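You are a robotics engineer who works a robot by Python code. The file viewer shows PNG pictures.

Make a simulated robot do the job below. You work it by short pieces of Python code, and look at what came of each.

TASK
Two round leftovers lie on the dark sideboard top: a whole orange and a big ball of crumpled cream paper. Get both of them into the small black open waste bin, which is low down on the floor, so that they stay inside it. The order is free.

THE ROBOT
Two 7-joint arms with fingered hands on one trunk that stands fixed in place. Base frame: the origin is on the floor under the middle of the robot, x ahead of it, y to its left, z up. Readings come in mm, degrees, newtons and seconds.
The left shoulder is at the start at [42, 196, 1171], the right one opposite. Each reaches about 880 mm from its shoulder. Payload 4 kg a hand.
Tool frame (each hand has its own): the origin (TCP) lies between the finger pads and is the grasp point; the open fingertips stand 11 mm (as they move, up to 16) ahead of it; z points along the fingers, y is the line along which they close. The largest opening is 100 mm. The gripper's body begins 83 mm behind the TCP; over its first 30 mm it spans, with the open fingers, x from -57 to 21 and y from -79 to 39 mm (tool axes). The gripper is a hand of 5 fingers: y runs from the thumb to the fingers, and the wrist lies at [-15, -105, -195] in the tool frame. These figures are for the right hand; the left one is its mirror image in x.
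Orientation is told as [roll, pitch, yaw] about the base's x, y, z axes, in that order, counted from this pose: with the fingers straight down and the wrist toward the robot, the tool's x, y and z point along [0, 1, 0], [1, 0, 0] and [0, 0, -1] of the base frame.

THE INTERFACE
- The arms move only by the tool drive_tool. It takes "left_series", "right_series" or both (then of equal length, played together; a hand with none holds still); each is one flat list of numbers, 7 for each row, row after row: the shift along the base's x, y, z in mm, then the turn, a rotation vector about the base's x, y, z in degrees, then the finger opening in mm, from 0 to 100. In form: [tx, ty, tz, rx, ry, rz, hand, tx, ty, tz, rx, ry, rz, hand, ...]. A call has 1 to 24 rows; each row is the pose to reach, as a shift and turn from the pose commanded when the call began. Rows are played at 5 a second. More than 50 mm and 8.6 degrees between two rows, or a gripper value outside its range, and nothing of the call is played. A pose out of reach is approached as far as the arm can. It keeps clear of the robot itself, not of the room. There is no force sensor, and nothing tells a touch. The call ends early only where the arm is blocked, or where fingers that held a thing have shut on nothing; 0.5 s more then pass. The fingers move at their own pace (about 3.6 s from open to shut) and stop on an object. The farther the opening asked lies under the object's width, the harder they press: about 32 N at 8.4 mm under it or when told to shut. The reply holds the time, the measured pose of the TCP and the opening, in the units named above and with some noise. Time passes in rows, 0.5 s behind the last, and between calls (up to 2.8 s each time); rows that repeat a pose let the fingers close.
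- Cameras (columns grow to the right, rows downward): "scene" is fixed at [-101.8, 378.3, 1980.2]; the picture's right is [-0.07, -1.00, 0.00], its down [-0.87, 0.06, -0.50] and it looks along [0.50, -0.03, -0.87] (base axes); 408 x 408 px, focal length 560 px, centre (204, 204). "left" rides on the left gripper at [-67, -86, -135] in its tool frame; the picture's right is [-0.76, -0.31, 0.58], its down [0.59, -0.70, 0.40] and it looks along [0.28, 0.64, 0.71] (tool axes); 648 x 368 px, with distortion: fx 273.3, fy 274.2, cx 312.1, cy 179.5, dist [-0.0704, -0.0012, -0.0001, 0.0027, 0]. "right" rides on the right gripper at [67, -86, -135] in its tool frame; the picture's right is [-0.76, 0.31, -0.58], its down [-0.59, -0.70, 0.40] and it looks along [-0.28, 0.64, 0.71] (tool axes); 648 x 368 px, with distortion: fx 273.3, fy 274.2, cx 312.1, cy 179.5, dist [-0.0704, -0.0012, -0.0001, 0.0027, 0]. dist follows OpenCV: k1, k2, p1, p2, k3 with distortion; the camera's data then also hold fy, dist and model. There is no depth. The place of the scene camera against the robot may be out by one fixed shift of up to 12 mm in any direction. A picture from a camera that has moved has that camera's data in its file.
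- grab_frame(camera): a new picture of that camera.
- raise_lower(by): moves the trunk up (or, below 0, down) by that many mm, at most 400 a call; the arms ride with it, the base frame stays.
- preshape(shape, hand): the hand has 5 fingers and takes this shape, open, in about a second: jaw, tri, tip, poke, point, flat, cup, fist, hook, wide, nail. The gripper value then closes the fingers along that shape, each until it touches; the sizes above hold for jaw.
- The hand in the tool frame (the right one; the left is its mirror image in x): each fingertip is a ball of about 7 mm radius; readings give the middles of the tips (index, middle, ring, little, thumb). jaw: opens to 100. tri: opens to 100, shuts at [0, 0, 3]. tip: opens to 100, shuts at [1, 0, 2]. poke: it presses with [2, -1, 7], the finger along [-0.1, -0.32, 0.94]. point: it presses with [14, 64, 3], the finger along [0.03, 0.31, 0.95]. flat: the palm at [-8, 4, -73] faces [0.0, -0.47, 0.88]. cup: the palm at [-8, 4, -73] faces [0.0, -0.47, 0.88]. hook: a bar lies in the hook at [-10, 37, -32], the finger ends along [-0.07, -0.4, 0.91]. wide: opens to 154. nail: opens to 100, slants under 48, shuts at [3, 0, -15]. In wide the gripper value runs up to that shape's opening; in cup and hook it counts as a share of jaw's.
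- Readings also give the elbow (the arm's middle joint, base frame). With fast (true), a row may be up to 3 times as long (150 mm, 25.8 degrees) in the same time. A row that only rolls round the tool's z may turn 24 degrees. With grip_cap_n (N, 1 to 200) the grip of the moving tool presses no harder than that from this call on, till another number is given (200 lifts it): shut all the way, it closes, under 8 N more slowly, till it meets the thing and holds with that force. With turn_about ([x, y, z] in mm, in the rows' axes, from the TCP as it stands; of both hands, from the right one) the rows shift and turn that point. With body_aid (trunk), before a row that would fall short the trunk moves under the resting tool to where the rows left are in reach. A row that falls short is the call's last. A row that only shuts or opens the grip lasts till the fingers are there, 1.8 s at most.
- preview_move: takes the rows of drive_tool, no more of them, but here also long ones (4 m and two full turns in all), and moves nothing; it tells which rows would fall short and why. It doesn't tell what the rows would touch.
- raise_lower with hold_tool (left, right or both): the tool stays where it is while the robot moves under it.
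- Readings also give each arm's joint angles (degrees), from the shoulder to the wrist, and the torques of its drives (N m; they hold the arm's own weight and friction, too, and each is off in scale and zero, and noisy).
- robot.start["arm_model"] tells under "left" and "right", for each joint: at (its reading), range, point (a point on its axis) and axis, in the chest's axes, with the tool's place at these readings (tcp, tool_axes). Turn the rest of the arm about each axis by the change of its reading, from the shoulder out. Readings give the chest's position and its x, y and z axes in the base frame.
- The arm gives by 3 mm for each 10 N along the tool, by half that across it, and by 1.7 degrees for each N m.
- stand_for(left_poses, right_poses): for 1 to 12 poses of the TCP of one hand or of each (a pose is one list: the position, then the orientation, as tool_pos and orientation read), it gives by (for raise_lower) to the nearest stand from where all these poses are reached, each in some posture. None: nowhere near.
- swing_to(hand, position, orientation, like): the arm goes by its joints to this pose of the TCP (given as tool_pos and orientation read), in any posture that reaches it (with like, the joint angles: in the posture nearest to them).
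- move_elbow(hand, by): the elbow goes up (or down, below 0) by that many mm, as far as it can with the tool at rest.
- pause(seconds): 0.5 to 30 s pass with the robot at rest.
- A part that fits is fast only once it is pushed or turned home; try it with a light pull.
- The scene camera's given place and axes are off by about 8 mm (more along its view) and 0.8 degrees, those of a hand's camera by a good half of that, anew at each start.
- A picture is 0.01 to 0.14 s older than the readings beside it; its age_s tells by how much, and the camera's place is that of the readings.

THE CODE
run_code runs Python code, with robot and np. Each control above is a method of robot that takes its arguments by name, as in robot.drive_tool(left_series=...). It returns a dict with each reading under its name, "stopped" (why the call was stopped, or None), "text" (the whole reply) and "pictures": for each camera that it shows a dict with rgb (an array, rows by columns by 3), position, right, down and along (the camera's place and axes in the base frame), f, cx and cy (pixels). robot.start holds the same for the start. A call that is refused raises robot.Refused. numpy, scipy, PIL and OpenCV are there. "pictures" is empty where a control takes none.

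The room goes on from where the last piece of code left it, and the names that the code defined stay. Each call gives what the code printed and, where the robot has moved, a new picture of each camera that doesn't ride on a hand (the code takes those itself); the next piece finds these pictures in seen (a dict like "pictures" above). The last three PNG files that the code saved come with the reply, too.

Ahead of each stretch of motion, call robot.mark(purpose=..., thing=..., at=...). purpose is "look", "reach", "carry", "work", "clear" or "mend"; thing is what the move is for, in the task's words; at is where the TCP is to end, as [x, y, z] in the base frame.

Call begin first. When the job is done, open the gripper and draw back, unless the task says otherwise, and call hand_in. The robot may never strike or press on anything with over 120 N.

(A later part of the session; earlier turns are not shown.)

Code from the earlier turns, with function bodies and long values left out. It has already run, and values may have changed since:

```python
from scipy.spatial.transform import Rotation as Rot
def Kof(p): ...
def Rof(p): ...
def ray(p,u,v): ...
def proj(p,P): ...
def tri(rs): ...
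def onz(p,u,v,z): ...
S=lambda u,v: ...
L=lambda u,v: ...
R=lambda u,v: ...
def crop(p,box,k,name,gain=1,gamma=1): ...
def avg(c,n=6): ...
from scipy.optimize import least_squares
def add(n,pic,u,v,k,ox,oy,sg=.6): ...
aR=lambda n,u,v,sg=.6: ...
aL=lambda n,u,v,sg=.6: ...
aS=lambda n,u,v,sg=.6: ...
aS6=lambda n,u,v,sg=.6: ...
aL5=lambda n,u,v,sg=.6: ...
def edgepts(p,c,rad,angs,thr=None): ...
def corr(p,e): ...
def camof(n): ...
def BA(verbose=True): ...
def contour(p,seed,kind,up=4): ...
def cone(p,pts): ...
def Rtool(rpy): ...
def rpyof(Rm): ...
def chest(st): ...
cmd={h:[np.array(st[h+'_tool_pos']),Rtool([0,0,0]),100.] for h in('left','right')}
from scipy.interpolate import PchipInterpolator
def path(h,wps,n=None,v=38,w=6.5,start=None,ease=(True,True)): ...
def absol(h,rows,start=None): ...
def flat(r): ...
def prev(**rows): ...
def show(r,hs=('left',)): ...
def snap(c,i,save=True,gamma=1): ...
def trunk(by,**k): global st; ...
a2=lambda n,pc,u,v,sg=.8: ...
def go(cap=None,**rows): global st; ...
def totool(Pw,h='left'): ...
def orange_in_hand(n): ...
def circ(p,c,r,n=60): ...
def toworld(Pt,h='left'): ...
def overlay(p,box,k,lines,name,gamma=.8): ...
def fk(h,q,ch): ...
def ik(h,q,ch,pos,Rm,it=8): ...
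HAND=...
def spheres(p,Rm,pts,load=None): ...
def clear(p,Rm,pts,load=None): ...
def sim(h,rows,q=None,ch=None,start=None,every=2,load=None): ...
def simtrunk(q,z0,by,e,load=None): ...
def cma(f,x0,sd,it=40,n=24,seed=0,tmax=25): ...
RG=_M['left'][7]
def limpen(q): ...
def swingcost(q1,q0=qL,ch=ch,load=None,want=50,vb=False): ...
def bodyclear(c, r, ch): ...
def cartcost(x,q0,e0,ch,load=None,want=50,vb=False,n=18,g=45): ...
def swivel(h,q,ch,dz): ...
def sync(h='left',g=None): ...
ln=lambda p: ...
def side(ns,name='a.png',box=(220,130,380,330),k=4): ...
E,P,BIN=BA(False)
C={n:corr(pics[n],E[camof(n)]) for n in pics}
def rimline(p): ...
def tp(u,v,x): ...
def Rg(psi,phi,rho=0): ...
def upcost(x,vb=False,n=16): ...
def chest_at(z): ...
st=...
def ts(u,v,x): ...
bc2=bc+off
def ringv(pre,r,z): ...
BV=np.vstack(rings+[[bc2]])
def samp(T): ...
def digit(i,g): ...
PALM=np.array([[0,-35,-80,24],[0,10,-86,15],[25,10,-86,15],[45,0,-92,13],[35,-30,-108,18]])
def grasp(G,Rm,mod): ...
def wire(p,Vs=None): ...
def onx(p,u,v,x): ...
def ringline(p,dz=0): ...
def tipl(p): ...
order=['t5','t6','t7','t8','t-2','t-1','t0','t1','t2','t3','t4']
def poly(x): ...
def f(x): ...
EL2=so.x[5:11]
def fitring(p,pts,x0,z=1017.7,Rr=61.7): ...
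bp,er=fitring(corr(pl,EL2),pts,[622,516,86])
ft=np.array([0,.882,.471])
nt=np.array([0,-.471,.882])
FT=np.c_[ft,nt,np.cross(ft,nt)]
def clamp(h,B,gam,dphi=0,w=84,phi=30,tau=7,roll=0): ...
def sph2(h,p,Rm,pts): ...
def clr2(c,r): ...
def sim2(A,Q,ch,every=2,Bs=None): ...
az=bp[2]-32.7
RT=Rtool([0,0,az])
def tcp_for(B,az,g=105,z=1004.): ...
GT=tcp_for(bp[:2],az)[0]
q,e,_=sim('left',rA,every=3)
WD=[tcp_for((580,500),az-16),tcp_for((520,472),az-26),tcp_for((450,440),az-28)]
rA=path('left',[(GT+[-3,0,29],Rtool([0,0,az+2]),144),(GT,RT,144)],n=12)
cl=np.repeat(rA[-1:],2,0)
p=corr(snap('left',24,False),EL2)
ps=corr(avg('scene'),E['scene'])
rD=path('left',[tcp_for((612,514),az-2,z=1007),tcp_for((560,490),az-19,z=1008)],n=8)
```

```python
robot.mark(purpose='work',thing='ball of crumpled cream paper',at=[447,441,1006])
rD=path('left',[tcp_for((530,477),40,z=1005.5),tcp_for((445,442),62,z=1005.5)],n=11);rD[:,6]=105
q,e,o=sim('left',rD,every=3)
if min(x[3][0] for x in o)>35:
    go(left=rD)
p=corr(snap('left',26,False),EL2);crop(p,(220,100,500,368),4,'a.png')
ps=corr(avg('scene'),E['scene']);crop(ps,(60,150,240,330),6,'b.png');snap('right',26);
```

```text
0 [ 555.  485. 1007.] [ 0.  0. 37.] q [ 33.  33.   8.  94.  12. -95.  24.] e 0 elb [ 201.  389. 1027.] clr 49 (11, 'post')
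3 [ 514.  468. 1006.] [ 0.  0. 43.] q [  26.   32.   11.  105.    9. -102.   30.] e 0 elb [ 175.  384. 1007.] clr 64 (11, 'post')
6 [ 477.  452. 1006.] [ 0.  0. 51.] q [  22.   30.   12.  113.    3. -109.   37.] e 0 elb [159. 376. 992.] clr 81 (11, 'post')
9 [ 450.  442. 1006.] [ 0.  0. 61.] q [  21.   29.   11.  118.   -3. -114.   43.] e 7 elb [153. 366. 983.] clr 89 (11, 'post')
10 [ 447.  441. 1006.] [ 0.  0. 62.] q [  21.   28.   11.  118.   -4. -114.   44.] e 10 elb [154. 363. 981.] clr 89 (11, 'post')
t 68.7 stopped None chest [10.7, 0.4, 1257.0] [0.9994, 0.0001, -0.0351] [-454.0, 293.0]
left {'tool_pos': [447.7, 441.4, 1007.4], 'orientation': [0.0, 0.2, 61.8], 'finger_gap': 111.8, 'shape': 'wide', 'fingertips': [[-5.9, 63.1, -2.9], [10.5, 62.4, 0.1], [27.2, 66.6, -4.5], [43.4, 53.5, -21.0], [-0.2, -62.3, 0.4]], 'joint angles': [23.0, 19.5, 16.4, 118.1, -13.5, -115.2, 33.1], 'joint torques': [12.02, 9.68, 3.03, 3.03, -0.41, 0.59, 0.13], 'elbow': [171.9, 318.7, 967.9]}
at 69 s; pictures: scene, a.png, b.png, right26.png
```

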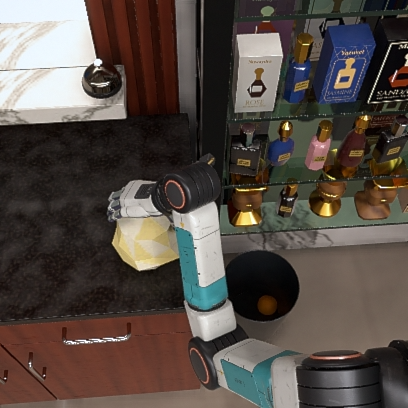

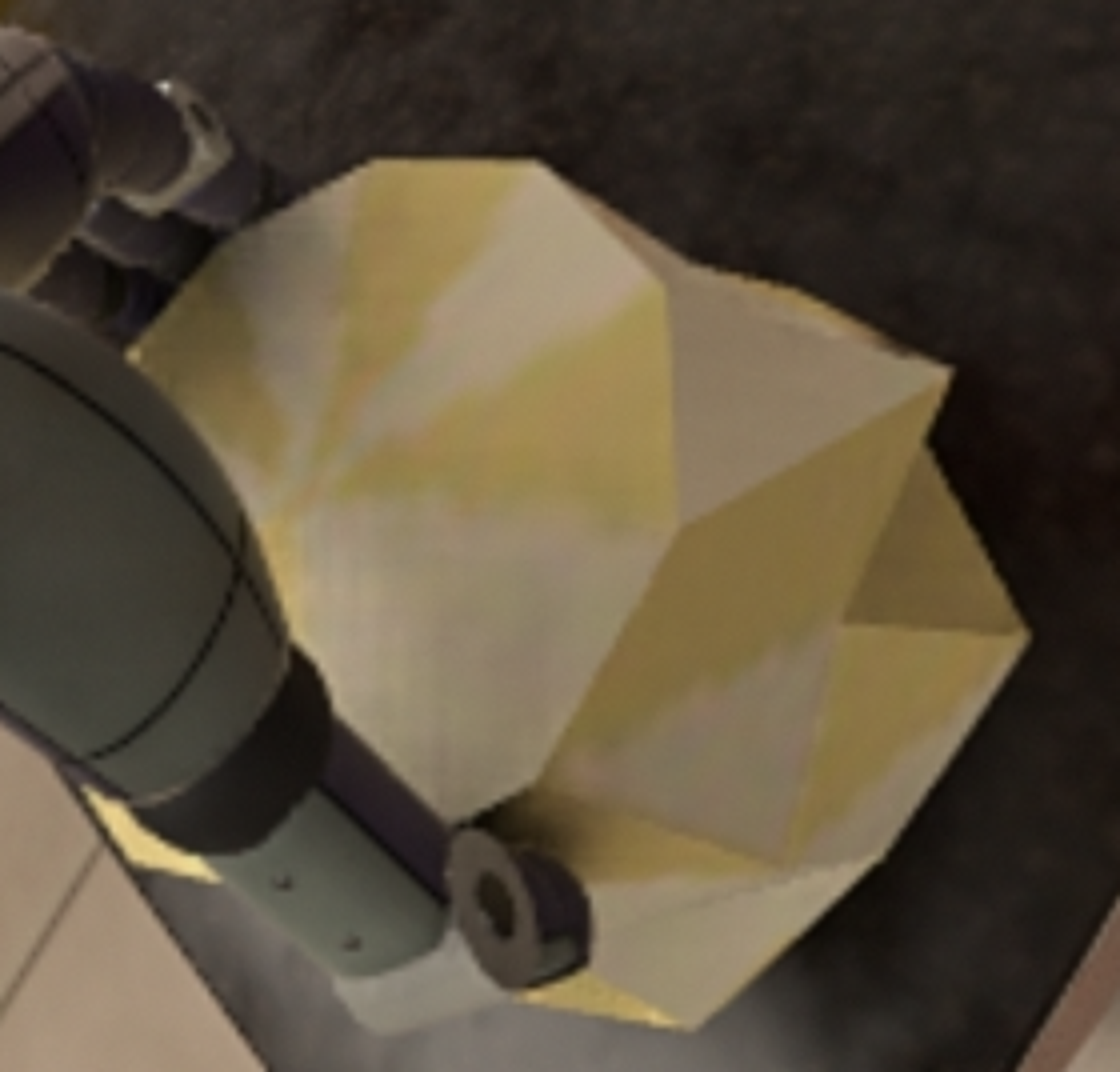

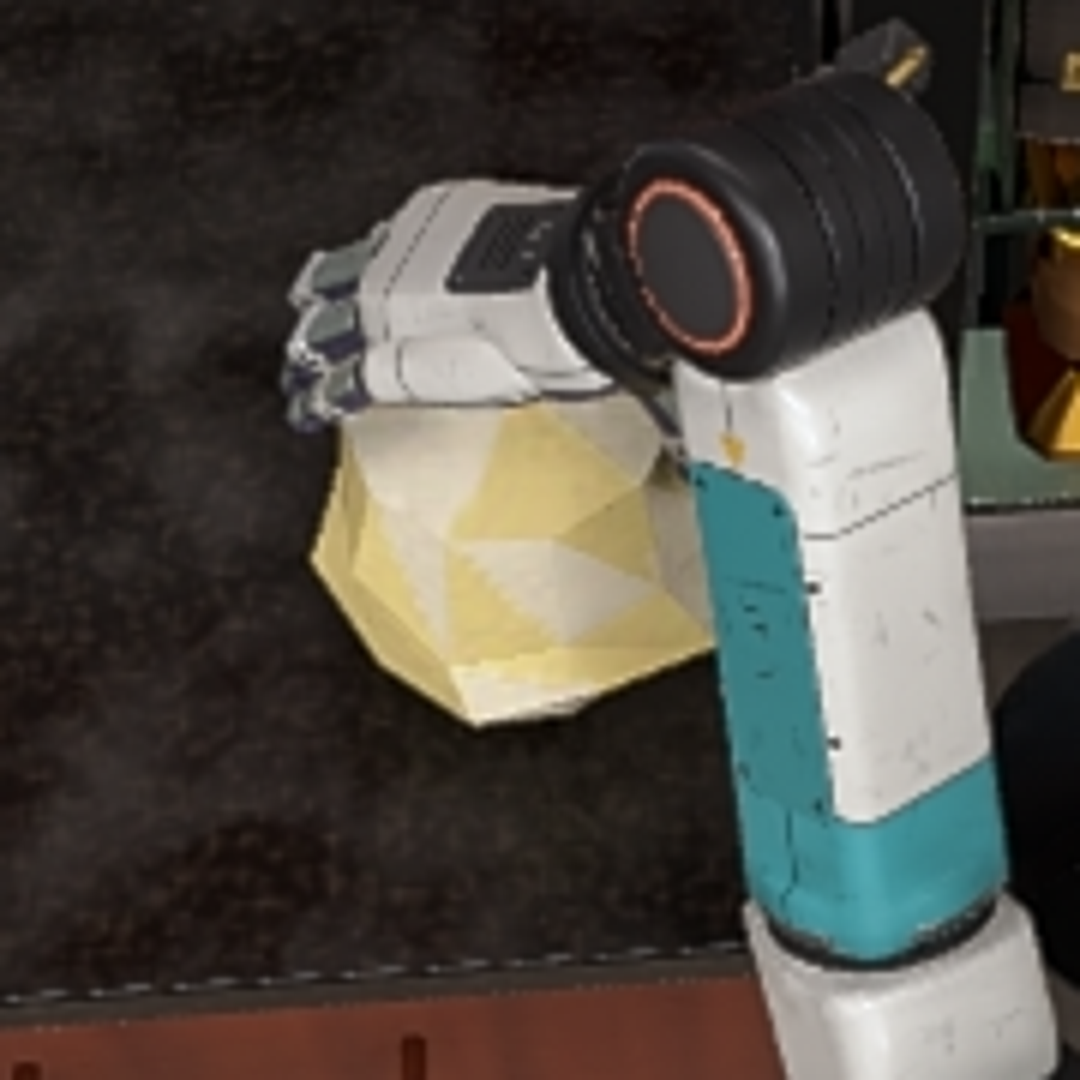

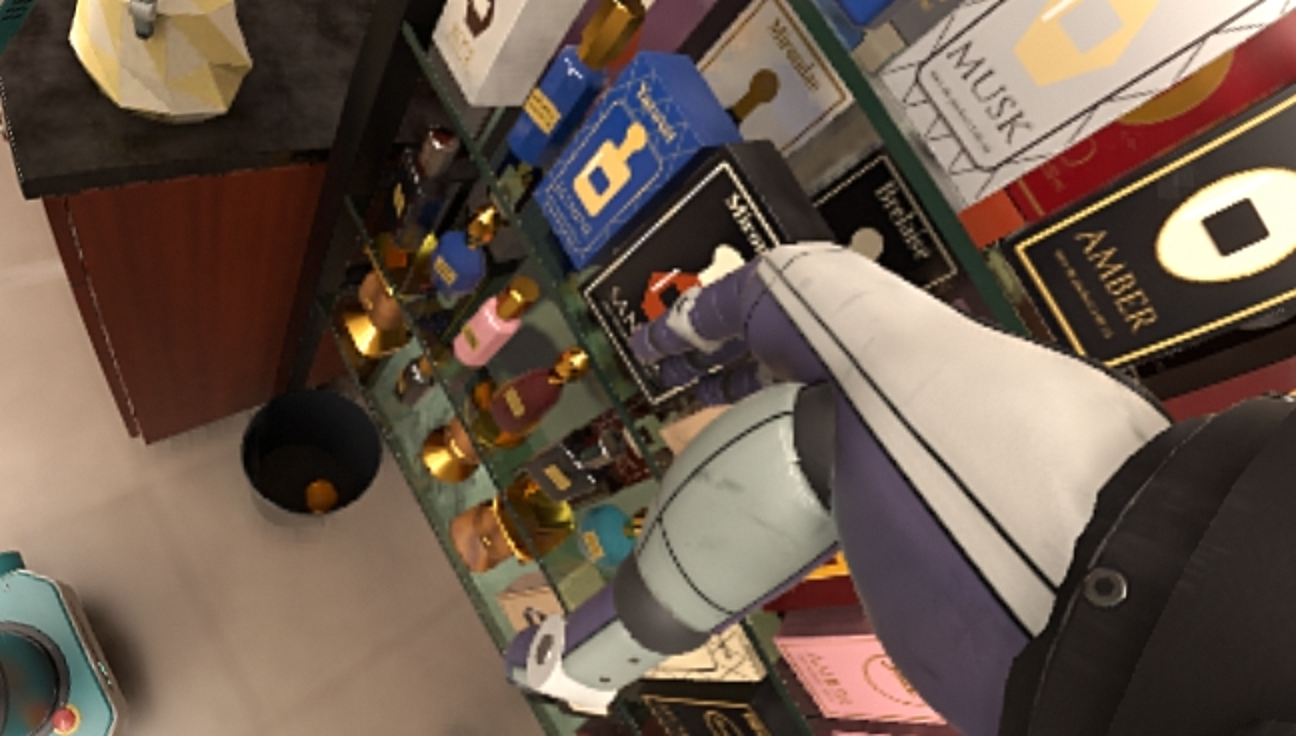

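```python
pts={n:np.array(q)/4+[219.5,99.5] for n,q in {'t6':(222,238),'t7':(372,159),'t8':(537,160),'t-2':(664,282),'t-1':(678,530),'t0':(535,778)}.items()}
bp2,er=fitring(p,pts,[448,441,94]);print(bp2,er)
def toball(rayw,b):
    Rz=Rot.from_euler('z',-(b[2]-89.5),degrees=True).as_matrix();return Rz@(rayw[0]-[b[0],b[1],0]),Rz@rayw[1]
def rb(n,u,v,k,ox,oy,b): return toball(ray(corr(C[n],EL2) if n[0]=='l' else C[n],u/k+ox-.5,v/k+oy-.5),b)
b_0=[623.5,522.1,89.5];b_1=[628.2,526.7,83.2]
def pol(t): return round(np.degrees(np.arctan2(t[0][1],t[0][0]))),round(np.hypot(*t[0][:2])),t[0][2],t[1]
m2=tri([rb('left26',953,370,4,220,100,bp2),rb('left20',1000,678,3,150,60,b_1),rb('left19',848,1012,5,260,130,b_1),rb('scene19',878,297,12,65,110,b_1)]);print('m-2',pol(m2))
bm1=tri([rb('left26',1032,635,4,220,100,bp2),rb('left20',955,840,3,150,60,b_1),rb('scene19',1002,568,12,65,110,b_1),rb('left2',1100,225,8,210,0,b_0)]);print('b-1',pol(bm1))
print('b1',pol(tri([rb('left26',695,1030,4,220,100,bp2),rb('left2',1152,595,8,210,0,b_0),rb('scene0',868,908,12,70,115,b_0)])))
BV0=BV-[bc2[0],bc2[1],0];BV0[11]=m2[0];BV0[23]=bm1[0]
def ballverts(b): return BV0@Rot.from_euler('z',b[2]-89.5,degrees=True).as_matrix().T+[b[0],b[1],0]
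BW=ballverts(bp2)
for gam in (10,15,20,25,30,35,40):
    l=np.array([-np.sin(np.radians(gam)),np.cos(np.radians(gam)),0]);a=np.array([l[1],-l[0],0]);D=BW-[bp2[0],bp2[1],918];out=[]
    for sg in(1,-1):
        s_=sg*D@l-np.tan(np.radians(7))*D[:,2];o=np.argsort(-s_)[:3];out.append([(int(i),round(s_[i]),round(D[i]@a),round(BW[i,2])) for i in o])
    print(gam,out)
overlay(ps,(60,150,240,330),6,wire(ps,BW),'b.png',1)
```

```text
[445.00739226 447.59635767  94.38948589] 6.205599252326124
m-2 (-43, 88, np.float64(955.7), [1.7, 0.4, 0.4, 1.4])
b-1 (-68, 88, np.float64(915.8), [2.3, 1.2, 1.0, 1.4])
b1 (-134, 86, np.float64(914.0), [4.2, 2.3, 2.4])
10 [[(29, 84, 6, 927), (18, 67, 6, 953), (40, 67, 5, 879)], [(23, 85, 25, 916), (24, 77, -18, 906), (34, 65, 14, 879)]]
15 [[(29, 83, 13, 927), (28, 69, -32, 917), (18, 67, 12, 953)], [(23, 87, 17, 916), (24, 75, -25, 906), (34, 66, 8, 879)]]
20 [[(29, 82, 20, 927), (28, 72, -26, 917), (18, 65, 18, 953)], [(23, 88, 10, 916), (24, 73, -31, 906), (11, 70, 47, 956)]]
25 [[(29, 80, 27, 927), (28, 74, -19, 917), (17, 66, -15, 953)], [(23, 88, 2, 916), (11, 74, 40, 956), (22, 73, 41, 918)]]
30 [[(29, 77, 34, 927), (28, 75, -13, 917), (17, 67, -9, 953)], [(23, 88, -6, 916), (11, 77, 33, 956), (22, 77, 34, 918)]]
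35 [[(28, 76, -6, 917), (29, 74, 41, 927), (17, 68, -2, 953)], [(23, 87, -13, 916), (11, 79, 26, 956), (22, 79, 28, 918)]]
40 [[(28, 76, 0, 917), (29, 70, 47, 927), (17, 68, 4, 953)], [(23, 86, -21, 916), (22, 81, 21, 918), (11, 81, 19, 956)]]
at 69 s; pictures: b.png
```

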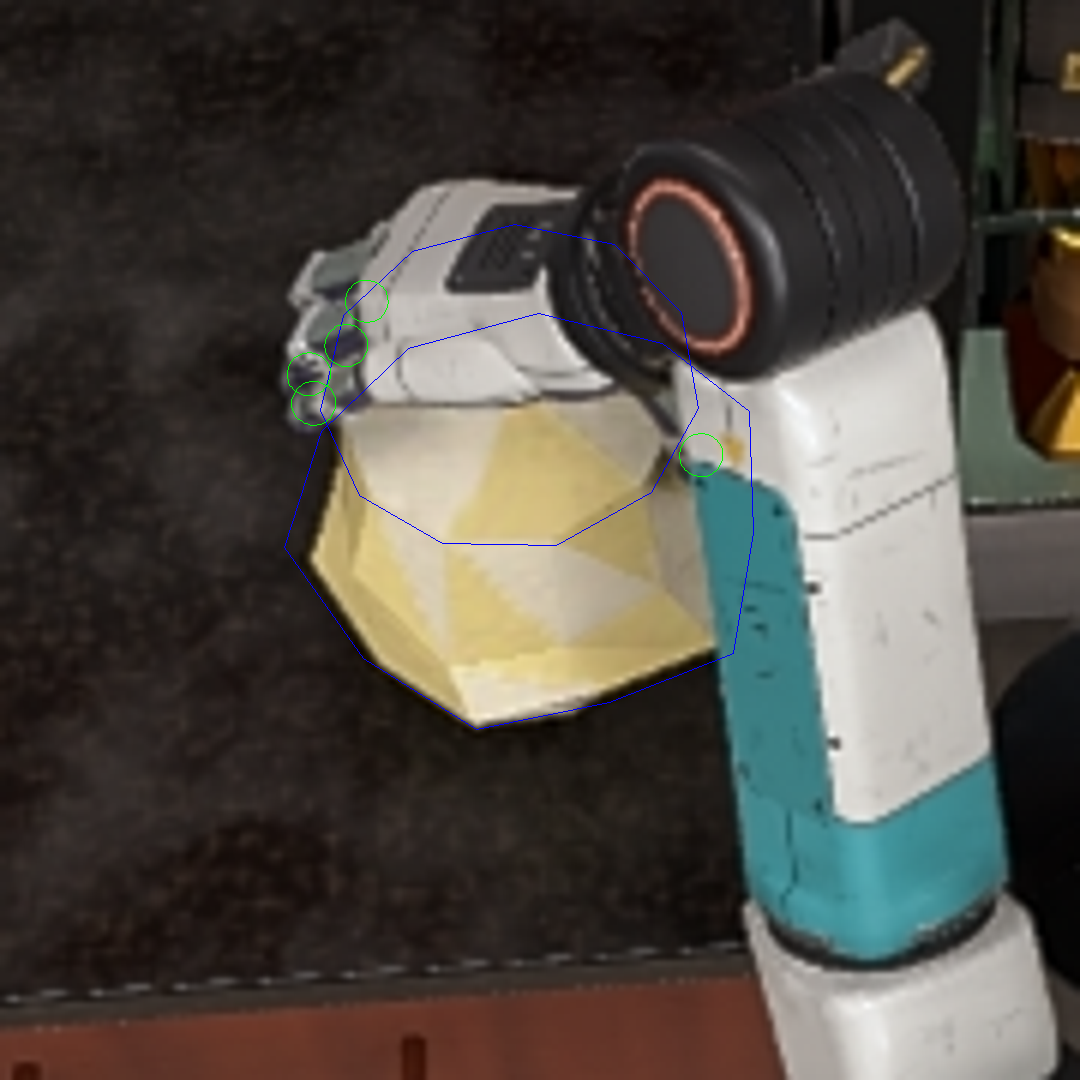

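```python
Bc=np.array([445,443,918.]);gam=30;ch=chest(st)
def family(h,pose,q0,ch):
    q,e,_=ik(h,q0,ch,pose[0],pose[1],80);out=[]
    for sgn in(1,-1):
        qq=q.copy();pv=None
        for k in range(40):
            p_,_,pts,ax=fk(h,qq,ch);J=np.vstack([np.cross(ax,p_-pts).T/300,ax.T]);nv=np.linalg.svd(J)[2][-1]
            nv=nv*(np.sign(nv@pv) if pv is not None else sgn*np.sign(nv[1]));pv=nv
            qq,e,pts=ik(h,qq+5*nv,ch,pose[0],pose[1],10)
            if e>2 or (qq<RG[:,0]+2).any() or (qq>RG[:,1]-2).any():break
            out.append((sgn*(k+1),qq.copy(),pts[3].round(),clr2(*sph2(h,pose[0],pose[1],pts))[3]))
    return sorted(out,key=lambda x:x[0])
FL=family('left',clamp('left',Bc,gam),[10,20,50,120,50,-90,70],ch);FR=family('right',clamp('right',Bc,gam),[46,-10,-67,69,-136,31,-79],ch)
for F in(FL,FR):
    for x in F[::4]:print(x[0],x[1].round(),x[2],x[3])
def pairpath(S0,W,n,ease=True):
    X=np.array([S0]+W,float);d=np.diff(X,axis=0);t=np.r_[0,np.cumsum(np.maximum(np.linalg.norm(d[:,:3],axis=1),3*np.linalg.norm(d[:,3:6],axis=1))+1)]
    sp=np.ones(n)
    if ease: sp[:3]*=[.25,.55,.85];sp[-3:]*=[.85,.55,.25]
    return PchipInterpolator(t,X)(np.cumsum(sp)/sp.sum()*t[-1])
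SS=pairpath([*Bc,30,0,0],[[440,425,965,30,0,0],[440,230,965,22,0,0],[435,90,870,14,3,0],[425,70,720,15,10,0],[425,70,640,18,12,0]],24)
A={h:[clamp(h,s_[:3],s_[3],s_[4],roll=s_[5]) for s_ in SS] for h in('left','right')}
qL0=min(FL,key=lambda x:abs(x[1][1]-22))[1];qR0=min(FR,key=lambda x:abs(x[1][1]+5))[1]
Q=sim2(A,{'left':qL0,'right':qR0},ch,2,SS[:,:3]+[0,0,25])
```

```text
-20 [  53.   -8.  102.  118.   18. -113.   14.] [ 295.  176. 1037.] 107
-16 [  43.  -10.   94.  118.   27. -108.   25.] [255. 168. 997.] 91
-12 [  33.  -10.   85.  118.   36. -103.   35.] [208. 169. 963.] 88
-8 [ 22.  -8.  75. 118.  43. -95.  44.] [154. 180. 936.] 101
-4 [ 11.  -4.  67. 118.  50. -86.  52.] [ 96. 200. 919.] 126
1 [ -2.   3.  56. 118.  57. -74.  62.] [ 24. 240. 915.] 136
5 [-12.  10.  49. 118.  61. -62.  69.] [-29. 282. 928.] 136
9 [-21.  19.  43. 118.  64. -51.  76.] [-72. 329. 956.] 136
13 [-30.  29.  38. 118.  65. -39.  84.] [-102.  377.  995.] 136
17 [-38.  38.  34. 118.  64. -27.  94.] [-117.  421. 1041.] 136
21 [-45.  46.  33. 118.  57. -19. 107.] [-118.  454. 1082.] 136
25 [-50.  51.  32. 118.  47. -13. 121.] [-113.  473. 1110.] 136
29 [-53.  54.  32. 118.  34. -11. 136.] [-108.  484. 1128.] 136
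33 [-55.  56.  32. 118.  21.  -9. 151.] [-104.  491. 1140.] 136
37 [-58.  58.  33. 118.   8.  -9. 166.] [-100.  497. 1150.] 136
Traceback (most recent call last):
  File "code62", line 24, in <module>
    qL0=min(FL,key=lambda x:abs(x[1][1]-22))[1];qR0=min(FR,key=lambda x:abs(x[1][1]+5))[1]
                                                    ~~~^^^^^^^^^^^^^^^^^^^^^^^^^^^^^^^^
ValueError: min() iterable argument is empty
at 69 s; pictures: none, as the robot has not moved
```

```python
pose=clamp('right',Bc,gam);rng=np.random.default_rng(0);sols=[]
for k in range(40):
    q,e,pts=ik('right',np.array([60,0,-67,80,-120,50,-70])+rng.normal(0,20,7),ch,pose[0],pose[1],100)
    Rc=fk('right',q,ch)[1]
    if e<2 and np.trace(Rc.T@pose[1])>2.99: sols.append(q);
print(len(sols),pts[5].round())
FR=family('right',pose,max(sols,key=lambda q:q[1]),ch)
for x in FR[::3]:print(x[0],x[1].round(),x[2],x[3])
```

```text
0 [ 352.  210. 1037.]
Traceback (most recent call last):
  File "code63", line 8, in <module>
    FR=family('right',pose,max(sols,key=lambda q:q[1]),ch)
                           ~~~^^^^^^^^^^^^^^^^^^^^^^^^
ValueError: max() iterable argument is empty
at 69 s; pictures: none, as the robot has not moved
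```

```python
def allsol(h,pose,ch,n=40):
    rng=np.random.default_rng(1);out=[]
    def f(q):
        p_,Rc,_,_=fk(h,q,ch);return np.r_[(p_-pose[0])/300,Rot.from_matrix(Rc@pose[1].T).as_rotvec()]
    for k in range(n):
        s_=least_squares(f,RG[:,0]+(RG[:,1]-RG[:,0])*rng.uniform(.1,.9,7),bounds=(RG[:,0],RG[:,1]),max_nfev=60)
        if s_.cost<1e-6: out.append(s_.x)
    return sorted(out,key=lambda q:(q[5]>0,q[0]))
for g_ in (30,):
    pose=clamp('right',Bc,g_)
    for q in allsol('right',pose,ch):print(g_,q.round(),fk('right',q,ch)[2][3].round())
print(robot.stand_for(right_poses=[[*map(float,pose[0]),*map(float,rpyof(pose[1]))]])['text'])
rr=path('right',[clamp('right',Bc+[-30,-60,70],gam,w=115),clamp('right',Bc,gam,w=105)],n=24);prev(right=rr)
```

```text
30 [ 24. -23. -49.  74.  14. -40.  99.] [165. -41. 980.]
30 [ 35. -16. -63.  74.  14. -37. 121.] [220. -77. 995.]
30 [ 37. -15. -65.  74.  14. -36. 123.] [224. -79. 997.]
30 [ 38. -15. -66.  74.  14. -36. 125.] [ 230.  -82. 1000.]
30 [ 40. -14. -69.  74.  13. -35. 130.] [ 241.  -87. 1007.]
30 [ 41. -13. -70.  74.  13. -35. 131.] [ 244.  -88. 1009.]
30 [ 43. -13. -72.  75.  13. -35. 134.] [ 251.  -91. 1013.]
30 [ 44. -12. -74.  74.  13. -34. 138.] [ 258.  -93. 1019.]
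30 [ 47. -12. -77.  74.  12. -34. 143.] [ 269.  -97. 1028.]
30 [ 48. -12. -78.  74.  12. -34. 144.] [ 271.  -98. 1030.]
30 [ 57. -11. -89.  74.   9. -32. 162.] [ 302. -103. 1066.]
30 [ 60. -11. -93.  74.   8. -31. 168.] [ 311. -103. 1080.]
30 [  70.  -12. -104.   74.    3.  -30. -172.] [ 332.  -96. 1124.]
30 [  85.  -19. -124.   74.   -5.  -31. -136.] [ 343.  -61. 1204.]
by: -100.0
every row is in reach
right fingertips at the last pose, as now bent (base frame): [[492.0, 392.0, 950.0], [485.0, 393.0, 934.0], [477.0, 387.0, 920.0], [468.0, 364.0, 911.0], [390.0, 392.0, 1000.0]]
at 69 s; pictures: scene
```

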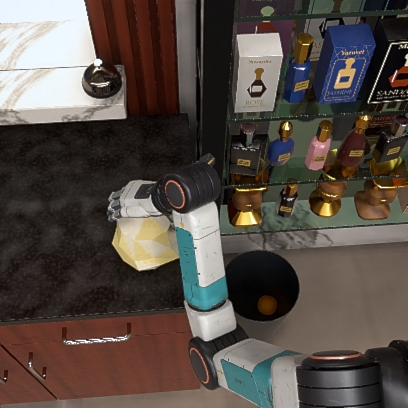

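```python
SS=pairpath([*Bc,30,0,0],[[440,425,965,30,0,0],[445,230,965,22,0,0],[440,90,870,14,3,0],[430,70,720,15,10,0],[430,70,640,18,12,0]],24)
A={h:[clamp(h,s_[:3],s_[3],s_[4],roll=s_[5]) for s_ in SS] for h in('left','right')}
qL0=min(FL,key=lambda x:abs(x[1][1]-22))[1];qR0=np.array([44,-12,-74,74,13,-34,138.])
Q=sim2(A,{'left':qL0,'right':qR0},ch,2,SS[:,:3]+[0,0,25])
```

```text
0  | l [406. 447. 982.] q[-23.  22.  42. 119.  64. -49.  80.] e0 elb[-82. 342. 965.] (17, 20, 'side', 144) | r [430. 405. 982.] q[ 45. -12. -74.  76.  13. -36. 138.] e0 elb[ 260.  -96. 1020.] (17, 20, 'side', 154) mutual 130 ball(-16, 'side')
2  | l [ 402.  431. 1020.] q[-23.  22.  44. 126.  60. -53.  87.] e1 elb[-83. 346. 968.] (55, 20, 'side', 179) | r [ 426.  390. 1020.] q[ 47.  -9. -73.  85.  15. -42. 138.] e1 elb[ 272. -112. 1026.] (55, 20, 'side', 158) mutual 130 ball(22, 'side')
4  | l [ 403.  386. 1020.] q[-23.  19.  40. 132.  54. -54.  91.] e0 elb[-84. 326. 958.] (55, 20, 'side', 178) | r [ 426.  344. 1020.] q[ 45.  -2. -72.  94.  15. -45. 139.] e1 elb[ 271. -154. 1014.] (55, 18, 'post', 163) mutual 130 ball(22, 'side')
6  | l [ 406.  319. 1020.] q[-22.  14.  32. 138.  46. -56.  94.] e0 elb[-81. 297. 947.] (55, 20, 'side', 176) | r [ 427.  276. 1020.] q[ 42.   8. -70. 106.  14. -48. 140.] e0 elb[ 261. -213. 1001.] (59, 18, 'rack', 169) mutual 130 ball(26, 'side')
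8  | l [ 408.  253. 1020.] q[-21.  10.  23. 143.  37. -58.  95.] e0 elb[-76. 266. 936.] (58, 20, 'side', 176) | r [ 426.  209. 1020.] q[ 39.  17. -67. 115.  13. -50. 142.] e0 elb[ 243. -272.  996.] (61, 18, 'rack', 176) mutual 130 ball(48, 'rack')
10  | l [ 409.  196. 1009.] q[-21.   5.  14. 143.  30. -58.  94.] e7 elb[-76. 234. 931.] (84, 19, 'side', 172) | r [ 424.  151. 1009.] q[ 35.  26. -65. 122.  12. -49. 144.] e0 elb[ 217. -322.  996.] (66, 18, 'rack', 184) mutual 130 ball(49, 'rack')
12  | l [409. 140. 972.] q[-23.   1.   5. 140.  24. -53.  90.] e0 elb[-86. 204. 932.] (121, 18, 'rack', 167) | r [421.  94. 972.] q[ 28.  35. -63. 124.   8. -44. 146.] e0 elb[ 176. -368.  996.] (72, 18, 'rack', 192) mutual 130 ball(50, 'rack')
14  | l [408. 107. 926.] q[-24.  -1.   0. 133.  22. -47.  87.] e1 elb[-96. 189. 936.] (120, 18, 'rack', 156) | r [420.  60. 926.] q[ 23.  39. -62. 121.   5. -37. 147.] e1 elb[ 146. -390.  996.] (77, 18, 'rack', 194) mutual 130 ball(53, 'rack')
16  | l [406.  95. 874.] q[-25.  -2.  -1. 126.  23. -41.  85.] e1 elb[-101.  184.  938.] (125, 18, 'rack', 141) | r [418.  49. 874.] q[ 21.  39. -63. 114.   5. -30. 147.] e1 elb[ 134. -391.  992.] (80, 18, 'rack', 191) mutual 130 ball(57, 'rack')
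18  | l [404.  89. 810.] q[-25.  -2.  -2. 115.  25. -34.  84.] e1 elb[-97. 186. 937.] (130, 18, 'rack', 132) | r [416.  42. 810.] q[ 20.  37. -65. 105.   5. -23. 147.] e1 elb[ 131. -381.  984.] (84, 18, 'rack', 184) mutual 130 ball(62, 'rack')
20  | l [405.  88. 749.] q[-22.  -0.  -4. 104.  28. -26.  82.] e0 elb[-83. 192. 931.] (132, 18, 'rack', 133) | r [418.  42. 749.] q[ 21.  33. -68.  92.   6. -15. 146.] e0 elb[ 138. -361.  974.] (83, 18, 'rack', 176) mutual 130 ball(63, 'rack')
22  | l [406.  87. 707.] q[-20.  -0.  -5.  95.  29. -20.  81.] e0 elb[-71. 192. 927.] (135, 18, 'rack', 139) | r [420.  42. 707.] q[ 23.  30. -72.  82.   8.  -7. 145.] e1 elb[ 151. -345.  970.] (80, 18, 'rack', 168) mutual 130 ball(63, 'rack')
23  | l [406.  87. 700.] q[-20.  -0.  -5.  93.  30. -18.  81.] e0 elb[-68. 193. 926.] (136, 18, 'rack', 140) | r [420.  42. 700.] q[ 24.  30. -73.  80.   8.  -6. 145.] e0 elb[ 153. -341.  969.] (80, 18, 'rack', 167) mutual 130 ball(63, 'rack')
at 69 s; pictures: none, as the robot has not moved
```

```python
CU,CV,CN=82.5,20,0
def clamp(h,B,gam,dphi=0,w=84,phi=42,tau=11,roll=0,g=100.):
    sg=1 if h=='left' else -1;t=np.radians(tau);ph=np.radians(phi)
    n=np.array([0,-sg*np.cos(t),np.sin(t)]);up=np.array([0,sg*np.sin(t),np.cos(t)]);f=np.array([1,0,0])*np.cos(ph)-up*np.sin(ph)
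    Rl=np.c_[f,n,np.cross(f,n)]@FT.T;c=np.array([0,sg*w,0]);cp=np.array([sg*CV,4,-73])+CU*ft+CN*nt
    Rp=Rot.from_euler('xyz',[roll,dphi,gam],degrees=True).as_matrix();u,_,vt=np.linalg.svd(Rp@Rl)
    return np.array(B)+Rp@(c-Rl@cp),u@vt,g
gam=33
HOV={'left':clamp('left',Bc+[-15,0,95],gam,w=135,g=150),'right':clamp('right',Bc+[-40,-60,70],gam,w=135)}
p0,R0,_=cmd['left']
Rmid=Rot.from_rotvec(Rot.from_matrix(HOV['left'][1]@R0.T).as_rotvec()*.12).as_matrix()@R0
rl=path('left',[(p0+[0,6,38],Rmid,150),HOV['left']],n=15);rl[:,6]=150;rl=np.vstack([np.tile([0,0,0,0,0,0,150.],(3,1)),rl])
rr=path('right',[HOV['right']],n=18)
print([(np.linalg.norm(np.diff(r[:,:3],axis=0),axis=1).max().round(),np.linalg.norm(np.diff(r[:,3:6],axis=0),axis=1).max().round(1)) for r in(rl,rr)])
Q0={h:np.array(st[h+'_joint angles']) for h in cmd}
Q=sim2({'left':absol('left',rl),'right':absol('right',rr)},Q0,ch,2)
r2={h:path(h,[clamp(h,Bc,gam)],n=6,start=HOV[h]) for h in HOV};Q=sim2({h:absol(h,r2[h],HOV[h]) for h in HOV},Q,ch,5)
SS=pairpath([*Bc,gam,0,0],[[440,425,965,gam,0,0],[450,240,965,22,0,0],[445,110,860,14,5,0],[430,100,720,15,10,0],[430,100,640,18,12,0]],24)
Q=sim2({h:[clamp(h,s_[:3],s_[3],s_[4],roll=s_[5]) for s_ in SS] for h in('left','right')},Q,ch,3,SS[:,:3]+[0,0,25])
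```

```text
[(np.float64(21.0), np.float64(6.7)), (np.float64(30.0), np.float64(6.1))]
0  | l [ 447.  441. 1006.] q[  23.   19.   17.  118.  -14. -114.   33.] e3 elb[173. 315. 966.] (89, 4, 'side', 89) | r [ 421. -105. 1282.] q[  91.   43.  -45.  120.  -94.  102. -135.] e0 elb[ 295. -415. 1275.] (52, 19, 'rack', 190) mutual 348
2  | l [ 447.  441. 1006.] q[  23.   18.   17.  118.  -16. -114.   31.] e2 elb[175. 310. 965.] (88, 4, 'side', 88) | r [ 422.  -60. 1256.] q[  88.   39.  -47.  120.  -96.   99. -124.] e0 elb[ 312. -395. 1257.] (48, 19, 'rack', 175) mutual 343
4  | l [ 447.  445. 1037.] q[  30.   13.   24.  119.  -18. -114.   26.] e13 elb[208. 289. 977.] (77, 4, 'side', 77) | r [ 422.   -8. 1227.] q[  84.   34.  -50.  120.  -99.   95. -111.] e0 elb[ 327. -370. 1232.] (46, 19, 'rack', 161) mutual 309
6  | l [ 446.  453. 1052.] q[  38.    5.   38.  119.  -20. -114.   20.] e11 elb[248. 248. 995.] (92, 4, 'side', 92) | r [ 423.   44. 1197.] q[  79.   30.  -52.  119. -103.   90.  -99.] e1 elb[ 336. -344. 1202.] (46, 19, 'rack', 150) mutual 297
8  | l [ 439.  461. 1061.] q[  47.   -1.   52.  120.  -23. -114.   14.] e10 elb[ 287.  218. 1028.] (129, 4, 'side', 129) | r [ 424.   95. 1168.] q[  73.   25.  -54.  118. -109.   84.  -89.] e1 elb[ 340. -317. 1168.] (48, 18, 'rack', 142) mutual 222
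10  | l [ 427.  469. 1067.] q[  59.   -4.   68.  121.  -26. -114.    7.] e10 elb[ 326.  203. 1080.] (144, 19, 'side', 179) | r [ 425.  147. 1138.] q[  67.   20.  -57.  115. -116.   78.  -79.] e1 elb[ 338. -287. 1130.] (49, 18, 'rack', 139) mutual 113
12  | l [ 411.  478. 1071.] q[  74.   -3.   84.  121.  -33. -114.   -2.] e8 elb[ 358.  212. 1150.] (130, 19, 'side', 159) | r [ 426.  199. 1108.] q[  60.   14.  -59.  111. -124.   72.  -70.] e1 elb[ 327. -254. 1091.] (52, 18, 'rack', 138) mutual 26
14  | l [ 390.  487. 1073.] q[  88.    4.  100.  122.  -40. -114.  -12.] e4 elb[ 369.  250. 1227.] (116, 19, 'side', 146) | r [ 426.  251. 1079.] q[  53.    8.  -60.  106. -132.   65.  -62.] e0 elb[ 307. -216. 1053.] (58, 18, 'rack', 129) mutual 26
16  | l [ 370.  495. 1074.] q[  98.   13.  109.  122.  -47. -114.  -18.] e1 elb[ 357.  302. 1281.] (105, 20, 'side', 157) | r [ 427.  295. 1054.] q[  47.    2.  -61.  100. -139.   58.  -56.] e1 elb[ 284. -181. 1024.] (61, 18, 'post', 124) mutual 85
17  | l [ 366.  496. 1074.] q[ 100.   15.  111.  121.  -48. -114.  -19.] e1 elb[ 353.  312. 1289.] (103, 20, 'side', 161) | r [ 427.  303. 1049.] q[  46.    1.  -61.   99. -140.   57.  -55.] e0 elb[ 279. -174. 1019.] (62, 18, 'post', 123) mutual 99
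0  | l [ 369.  492. 1066.] q[  99.   14.  112.  121.  -47. -113.  -20.] e0 elb[ 354.  309. 1286.] (94, 20, 'side', 160) | r [ 428.  312. 1043.] q[  46.   -0.  -62.   97. -141.   56.  -56.] e0 elb[ 278. -167. 1019.] (61, 18, 'post', 122) mutual 94
5  | l [409. 453. 979.] q[  94.   10.  127.  118.  -36. -104.  -23.] e0 elb[ 364.  282. 1248.] (8, 20, 'side', 150) | r [439. 406. 979.] q[  46.  -15.  -66.   71. -143.   42.  -61.] e0 elb[ 264.  -82. 1030.] (8, 20, 'side', 108) mutual 75
0  | l [408. 451. 988.] q[  95.   10.  126.  119.  -37. -105.  -23.] e0 elb[ 364.  280. 1254.] (16, 20, 'side', 150) | r [439. 404. 988.] q[  46.  -14.  -66.   72. -143.   43.  -61.] e0 elb[ 266.  -84. 1031.] (16, 20, 'side', 109) mutual 72 ball(-16, 'side')
3  | l [ 404.  419. 1026.] q[ 100.    4.  123.  128.  -39. -107.  -23.] e0 elb[ 370.  248. 1285.] (55, 20, 'side', 146) | r [ 435.  371. 1026.] q[  47.   -9.  -63.   84. -144.   51.  -57.] e0 elb[ 275. -113. 1028.] (56, 19, 'side', 116) mutual 60 ball(22, 'side')
6  | l [ 412.  330. 1026.] q[ 102.   -7.  130.  136.  -35. -107.  -27.] e0 elb[ 372.  180. 1296.] (55, 20, 'side', 145) | r [ 437.  279. 1026.] q[  41.    4.  -60.  102. -148.   56.  -51.] e0 elb[ 261. -191. 1000.] (57, 18, 'rack', 126) mutual 67 ball(25, 'side')
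9  | l [ 417.  241. 1024.] q[ 105.  -18.  138.  142.  -30. -105.  -30.] e1 elb[ 359.  109. 1309.] (63, 19, 'side', 158) | r [ 437.  189. 1024.] q[  36.   16.  -56.  116. -150.   59.  -47.] e1 elb[ 233. -265.  987.] (61, 18, 'rack', 138) mutual 84 ball(43, 'rack')
12  | l [419. 162. 973.] q[104. -22. 146. 139. -22. -99. -32.] e47 elb[ 353.   84. 1297.] (103, 18, 'side', 164) | r [434. 107. 973.] q[  28.   28.  -53.  121. -150.   54.  -46.] e0 elb[ 183. -334.  980.] (70, 18, 'rack', 147) mutual 132 ball(45, 'rack')
15  | l [418. 130. 901.] q[ 94. -22. 146. 131. -15. -95. -32.] e90 elb[ 356.   84. 1245.] (113, 10, 'side', 113) | r [432.  75. 901.] q[  22.   32.  -54.  115. -149.   45.  -48.] e1 elb[ 151. -357.  977.] (78, 18, 'rack', 145) mutual 147 ball(50, 'rack')
18  | l [410. 124. 812.] q[ 81. -22. 146. 118. -10. -91. -30.] e83 elb[ 344.   84. 1170.] (47, 10, 'side', 47) | r [424.  69. 812.] q[  20.   31.  -58.  103. -147.   34.  -54.] e1 elb[ 139. -351.  969.] (88, 18, 'rack', 144) mutual 147 ball(62, 'rack')
21  | l [410. 124. 728.] q[ 69. -22. 146. 101.  -6. -83. -28.] e55 elb[ 320.   84. 1108.] (41, 10, 'side', 41) | r [426.  69. 728.] q[  25.   28.  -67.   85. -134.   22.  -64.] e0 elb[ 163. -331.  969.] (87, 18, 'rack', 132) mutual 147 ball(63, 'rack')
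23  | l [410. 123. 705.] q[ 66. -22. 146.  96.  -4. -80. -27.] e45 elb[ 311.   84. 1091.] (50, 10, 'side', 50) | r [428.  69. 705.] q[  28.   27.  -73.   79. -127.   17.  -69.] e0 elb[ 178. -324.  973.] (85, 18, 'rack', 128) mutual 147 ball(63, 'rack')
at 69 s; pictures: none, as the robot has not moved
```

```python
WS=np.vstack([np.c_[digit(i,150)[0][::3],digit(i,150)[1][::3]] for i in range(5)]+[PALM,[[-67,-86,-135,25]]])
def balld(Q_,b=(445,443)):
    r=np.hypot(Q_[:,0]-b[0],Q_[:,1]-b[1]);z=Q_[:,2]
    d1=z-1019;d2=(r-np.interp(z,[878,915,955,1019],[64,88,82,63]))*.96
    return np.where((d1>0)&(d2>0),np.hypot(d1,d2),np.maximum(d1,d2))
def lrows(x,n=14,ease=(False,False)):
    W=[(w[:3],w[3:],150) for w in np.reshape(x,(-1,6))]+[HOV['left']];r=path('left',W,n=n,ease=ease);r[:,6]=150;return r
def lcost(x,vb=False):
    rows=lrows(x);c=0;q=Q0['left']
    for i,(p_,Rm,_) in enumerate(absol('left',rows)):
        q1,e,pts=ik('left',q,ch,p_,Rm,6);cl=clear(p_,Rm,pts);bd=(balld(WS[:,:3]@Rm.T+p_)-WS[:,3]).min()
        c+=max(0,60-cl[0])**2+10*max(0,min(12+6*i,25)-bd)**2+.3*limpen(q1)+5*e*e+.15*np.sum((q1-q)**2);q=q1
        if vb:print(p_.round(),rpyof(Rm).round(),q.round(),pts[3].round(),round(cl[0]),round(bd))
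    d=np.diff(np.vstack([np.zeros(7),rows]),axis=0)
    return c+.01*np.sum(d[:,:3]**2)+.3*np.sum(d[:,3:6]**2)+2*max(0,24-q[1])**2+max(0,q[0])**2
print(HOV['left'][0],rpyof(HOV['left'][1]))
b5=cma(lcost,[450,465,1045,-15,-8,45, 420,495,1070,-45,5,35],[10,10,10,8,8,10]*2,it=100,n=24,tmax=30);print(b5[0],b5[1].round().reshape(-1,6));lcost(b5[1],True)
```

```text
[ 365.81480589  495.96056978 1074.14090848] [-79.05340694  42.01149855  61.08342396]
678.3172591201816 [[ 433.  428. 1031.  -25.  -16.   69.]
 [ 390.  468. 1021.  -62.    3.   70.]]
[ 444.  434. 1016.] [-7. -6. 63.] [  18.   17.   17.  125.  -15. -109.   37.] [150. 305. 953.] 103 12
[ 441.  430. 1025.] [-14. -11.  65.] [  14.   14.   19.  131.  -15. -103.   41.] [128. 292. 940.] 109 21
[ 436.  428. 1030.] [-21. -15.  68.] [ 10.  12.  21. 135. -15. -95.  45.] [104. 277. 930.] 118 25
[ 430.  428. 1031.] [-28. -17.  70.] [  6.   9.  24. 137. -14. -88.  48.] [ 79. 262. 922.] 122 26
[ 422.  433. 1029.] [-36. -16.  72.] [  2.   6.  29. 139.  -8. -80.  51.] [ 54. 249. 917.] 121 25
[ 413.  442. 1026.] [-45. -12.  73.] [ -2.   5.  36. 139.   4. -73.  53.] [ 31. 242. 915.] 122 25
[ 403.  453. 1024.] [-53.  -7.  73.] [ -5.   4.  43. 137.  17. -69.  55.] [ 13. 242. 916.] 119 27
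[ 394.  463. 1021.] [-59.  -1.  71.] [ -6.   5.  49. 134.  29. -67.  56.] [  2. 248. 917.] 109 31
[ 388.  470. 1021.] [-63.   5.  70.] [ -6.   7.  53. 132.  38. -69.  58.] [ -0. 260. 919.] 102 36
[ 382.  476. 1025.] [-66.  11.  68.] [ -6.   9.  56. 130.  44. -73.  61.] [  3. 273. 922.] 99 44
[ 377.  482. 1033.] [-69.  18.  67.] [ -4.  11.  58. 128.  49. -78.  66.] [  9. 286. 925.] 100 49
[ 372.  487. 1045.] [-72.  26.  66.] [ -3.  13.  61. 126.  54. -84.  71.] [ 17. 302. 929.] 105 50
[ 369.  492. 1059.] [-76.  33.  64.] [ -1.  17.  63. 124.  58. -90.  78.] [ 27. 320. 935.] 113 51
[ 366.  496. 1074.] [-79.  42.  61.] [  1.  20.  64. 121.  63. -96.  86.] [ 39. 340. 944.] 125 50
at 69 s; pictures: none, as the robot has not moved
```

```python
HOV={'left':clamp('left',Bc+[-15,0,55],gam,w=130,g=150),'right':clamp('right',Bc+[-35,-30,45],gam,w=135)}
W=[([434,430,1034],[-24,-15,66],150),([392,468,1028],[-60,5,66],150),HOV['left']]
rl=path('left',W,n=18);rl[:,6]=150;rl=np.vstack([np.tile([0,0,0,0,0,0,150.],(4,1)),rl])
rr=path('right',[HOV['right']],n=22)
print([(np.linalg.norm(np.diff(r[:,:3],axis=0),axis=1).max().round(),np.linalg.norm(np.diff(r[:,3:6],axis=0),axis=1).max().round(1)) for r in(rl,rr)])
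Q=sim2({'left':absol('left',rl),'right':absol('right',rr)},Q0,ch,3)
JS=HAND*[-1,1,1,1]
print([round((balld(WS[:,:3]@Rm.T+p_)-WS[:,3]).min()) for p_,Rm,_ in absol('left',rl)])
print([round((balld(JS[:,:3]@Rm.T+p_)-JS[:,3]).min()) for p_,Rm,_ in absol('right',rr)])
print([round((np.linalg.norm((WS[:,:3]@a[1].T+a[0])[:,None]-(JS[:,:3]@b[1].T+b[0])[None],axis=2)-WS[:,3:]-JS[None,:,3]).min()) for a,b in zip(absol('left',rl),absol('right',rr))])
prev(left=rl,right=rr)
```

```text
[(np.float64(12.0), np.float64(8.5)), (np.float64(26.0), np.float64(4.9))]
0  | l [ 447.  441. 1006.] q[  23.   19.   17.  118.  -14. -114.   33.] e3 elb[173. 315. 966.] (89, 4, 'side', 89) | r [ 421. -107. 1283.] q[  91.   43.  -45.  120.  -94.  102. -136.] e0 elb[ 295. -416. 1275.] (52, 19, 'rack', 191) mutual 348
3  | l [ 447.  441. 1006.] q[  23.   17.   17.  118.  -16. -114.   31.] e1 elb[176. 308. 965.] (87, 4, 'side', 87) | r [ 422.  -46. 1247.] q[  87.   38.  -48.  120.  -97.   98. -121.] e1 elb[ 317. -387. 1251.] (46, 19, 'rack', 172) mutual 330
6  | l [ 442.  432. 1026.] q[  16.   13.   21.  130.  -14. -103.   36.] e0 elb[139. 284. 942.] (107, 5, 'side', 107) | r [ 424.   21. 1208.] q[  81.   31.  -52.  119. -102.   92. -106.] e1 elb[ 334. -354. 1217.] (44, 19, 'rack', 155) mutual 265
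9  | l [ 428.  432. 1033.] q[  6.   6.  30. 138.  -7. -86.  42.] e0 elb[ 83. 249. 920.] (132, 5, 'side', 132) | r [ 426.   88. 1168.] q[  74.   25.  -55.  117. -109.   86.  -93.] e1 elb[ 342. -318. 1176.] (46, 19, 'rack', 143) mutual 229
12  | l [ 405.  455. 1029.] q[  2.   3.  48. 136.  23. -77.  46.] e1 elb[ 50. 239. 915.] (136, 20, 'side', 158) | r [ 428.  155. 1129.] q[  67.   18.  -58.  114. -118.   78.  -81.] e1 elb[ 340. -278. 1129.] (45, 18, 'rack', 136) mutual 259
15  | l [ 387.  473. 1028.] q[  3.   7.  59. 129.  43. -84.  52.] e1 elb[ 53. 262. 919.] (100, 20, 'side', 163) | r [ 429.  222. 1090.] q[  59.   11.  -60.  108. -127.   70.  -71.] e1 elb[ 325. -234. 1081.] (48, 18, 'rack', 135) mutual 288
18  | l [ 374.  486. 1031.] q[  7.  10.  65. 123.  51. -94.  64.] e0 elb[ 69. 281. 925.] (74, 20, 'side', 159) | r [ 431.  288. 1050.] q[  50.    3.  -62.   99. -136.   61.  -63.] e1 elb[ 297. -185. 1038.] (52, 18, 'post', 123) mutual 261
21  | l [ 369.  492. 1034.] q[   9.   11.   68.  119.   54. -101.   75.] e0 elb[ 83. 291. 930.] (63, 20, 'side', 154) | r [ 432.  333. 1024.] q[  45.   -4.  -62.   91. -142.   53.  -58.] e0 elb[ 272. -147. 1015.] (57, 18, 'post', 118) mutual 238
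[6, 6, 6, 6, 7, 12, 20, 24, 25, 25, 26, 27, 29, 34, 38, 40, 41, 41, 40, 37, 35, 34]
[501, 483, 459, 435, 411, 387, 363, 338, 314, 290, 265, 240, 216, 191, 167, 143, 119, 96, 73, 48, 30, 22]
[399, 381, 358, 334, 307, 278, 252, 232, 217, 208, 201, 202, 209, 217, 202, 181, 162, 145, 130, 118, 112, 110]
every row is in reach
left fingertips at the last pose, as now bent (base frame): [[391.0, 539.0, 998.0], [386.0, 528.0, 985.0], [375.0, 525.0, 972.0], [350.0, 519.0, 970.0], [345.0, 452.0, 1077.0]]
right fingertips at the last pose, as now bent (base frame): [[476.0, 339.0, 991.0], [466.0, 338.0, 977.0], [456.0, 330.0, 965.0], [448.0, 306.0, 959.0], [388.0, 333.0, 1062.0]]
at 69 s; pictures: scene
```

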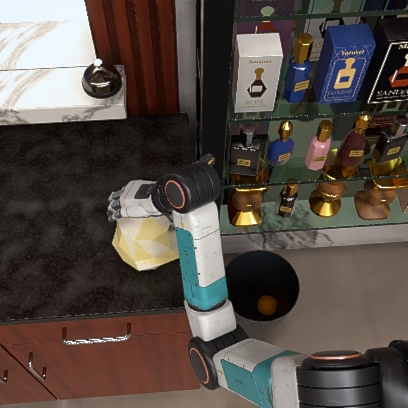

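```python
HOV['right']=clamp('right',Bc+[-42,-38,45],gam,w=135)
W=[([433,428,1032],[-25,-16,67],150),([390,468,1023],[-62,2,68],150),HOV['left']]
rl=path('left',W,n=20);rl[:,6]=150;rl=np.vstack([np.tile([0,0,0,0,0,0,150.],(4,1)),rl])
rr=path('right',[HOV['right']],n=24)
print([(np.linalg.norm(np.diff(r[:,:3],axis=0),axis=1).max().round(),np.linalg.norm(np.diff(r[:,3:6],axis=0),axis=1).max().round(1)) for r in(rl,rr)])
robot.mark(purpose='reach',thing='ball of crumpled cream paper',at=[409,453,979])
go(left=rl,right=rr)
if not st['stopped']:
    st=robot.preshape(shape='flat',hand='left');st=robot.preshape(shape='flat',hand='right');show(st,('left','right'))
snap('left',27);snap('right',27);ps=corr(avg('scene'),E['scene']);C['scene27']=ps;crop(ps,(50,140,290,360),5,'b.png')
```

```text
[(np.float64(11.0), np.float64(7.7)), (np.float64(23.0), np.float64(4.4))]
t 74.0 stopped None chest [10.5, 1.5, 1256.0] [0.9994, 0.0, -0.0353] [-454.0, 293.0]
left {'tool_pos': [369.0, 492.7, 1035.1], 'orientation': [-79.5, 42.2, 60.9], 'finger_gap': 149.1, 'shape': 'wide', 'fingertips': [[-6.7, 80.3, -17.3], [11.2, 82.7, -13.8], [28.2, 82.2, -17.5], [46.0, 75.1, -40.8], [0.5, -83.0, -13.2]], 'joint angles': [-10.7, 20.9, 59.5, 119.4, 67.0, -81.3, 86.2], 'joint torques': [1.66, 14.45, 5.22, 4.04, 0.29, 1.2, 0.01], 'elbow': [-22.5, 342.3, 951.7]}
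right {'tool_pos': [425.2, 326.4, 1022.7], 'orientation': [78.7, 42.1, 4.9], 'finger_gap': 100.0, 'shape': 'jaw', 'fingertips': [[5.7, 55.4, 0.0], [-11.1, 57.4, 4.1], [-28.0, 56.8, 0.1], [-43.8, 53.0, -20.6], [-0.3, -57.7, 3.1]], 'joint angles': [46.8, -1.0, -65.5, 93.4, -141.5, 51.5, -53.8], 'joint torques': [20.9, -7.31, 4.15, 2.56, -0.27, -1.58, -0.01], 'elbow': [281.1, -163.1, 1021.9]}
t 75.8 stopped None chest [10.4, 1.5, 1256.0] [0.9994, 0.0, -0.0353] [-454.0, 293.0]
left {'tool_pos': [368.9, 492.6, 1035.1], 'orientation': [-79.3, 42.0, 60.8], 'finger_gap': 0.1, 'shape': 'flat', 'fingertips': [[-12.4, 92.1, -27.0], [10.8, 101.9, -22.2], [32.6, 93.3, -26.5], [54.1, 72.7, -37.9], [-41.6, 55.8, -45.1]], 'joint angles': [-10.7, 20.9, 59.5, 119.4, 67.0, -81.3, 86.1], 'joint torques': [2.7, 13.61, 4.99, 3.7, 0.29, 1.08, -0.01], 'elbow': [-22.5, 342.3, 951.7]}
right {'tool_pos': [425.3, 326.1, 1022.9], 'orientation': [78.7, 42.0, 4.9], 'finger_gap': 0.0, 'shape': 'flat', 'fingertips': [[12.2, 92.4, -26.3], [-10.2, 96.9, -17.6], [-31.7, 90.7, -23.5], [-52.7, 70.2, -35.4], [47.6, 51.2, -43.5]], 'joint angles': [46.8, -0.9, -65.5, 93.5, -141.6, 51.6, -53.8], 'joint torques': [19.1, -6.86, 4.25, 3.88, -0.34, -1.56, -0.02], 'elbow': [281.1, -163.1, 1021.9]}
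at 76 s; pictures: scene, left27.png, right27.png, b.png
```

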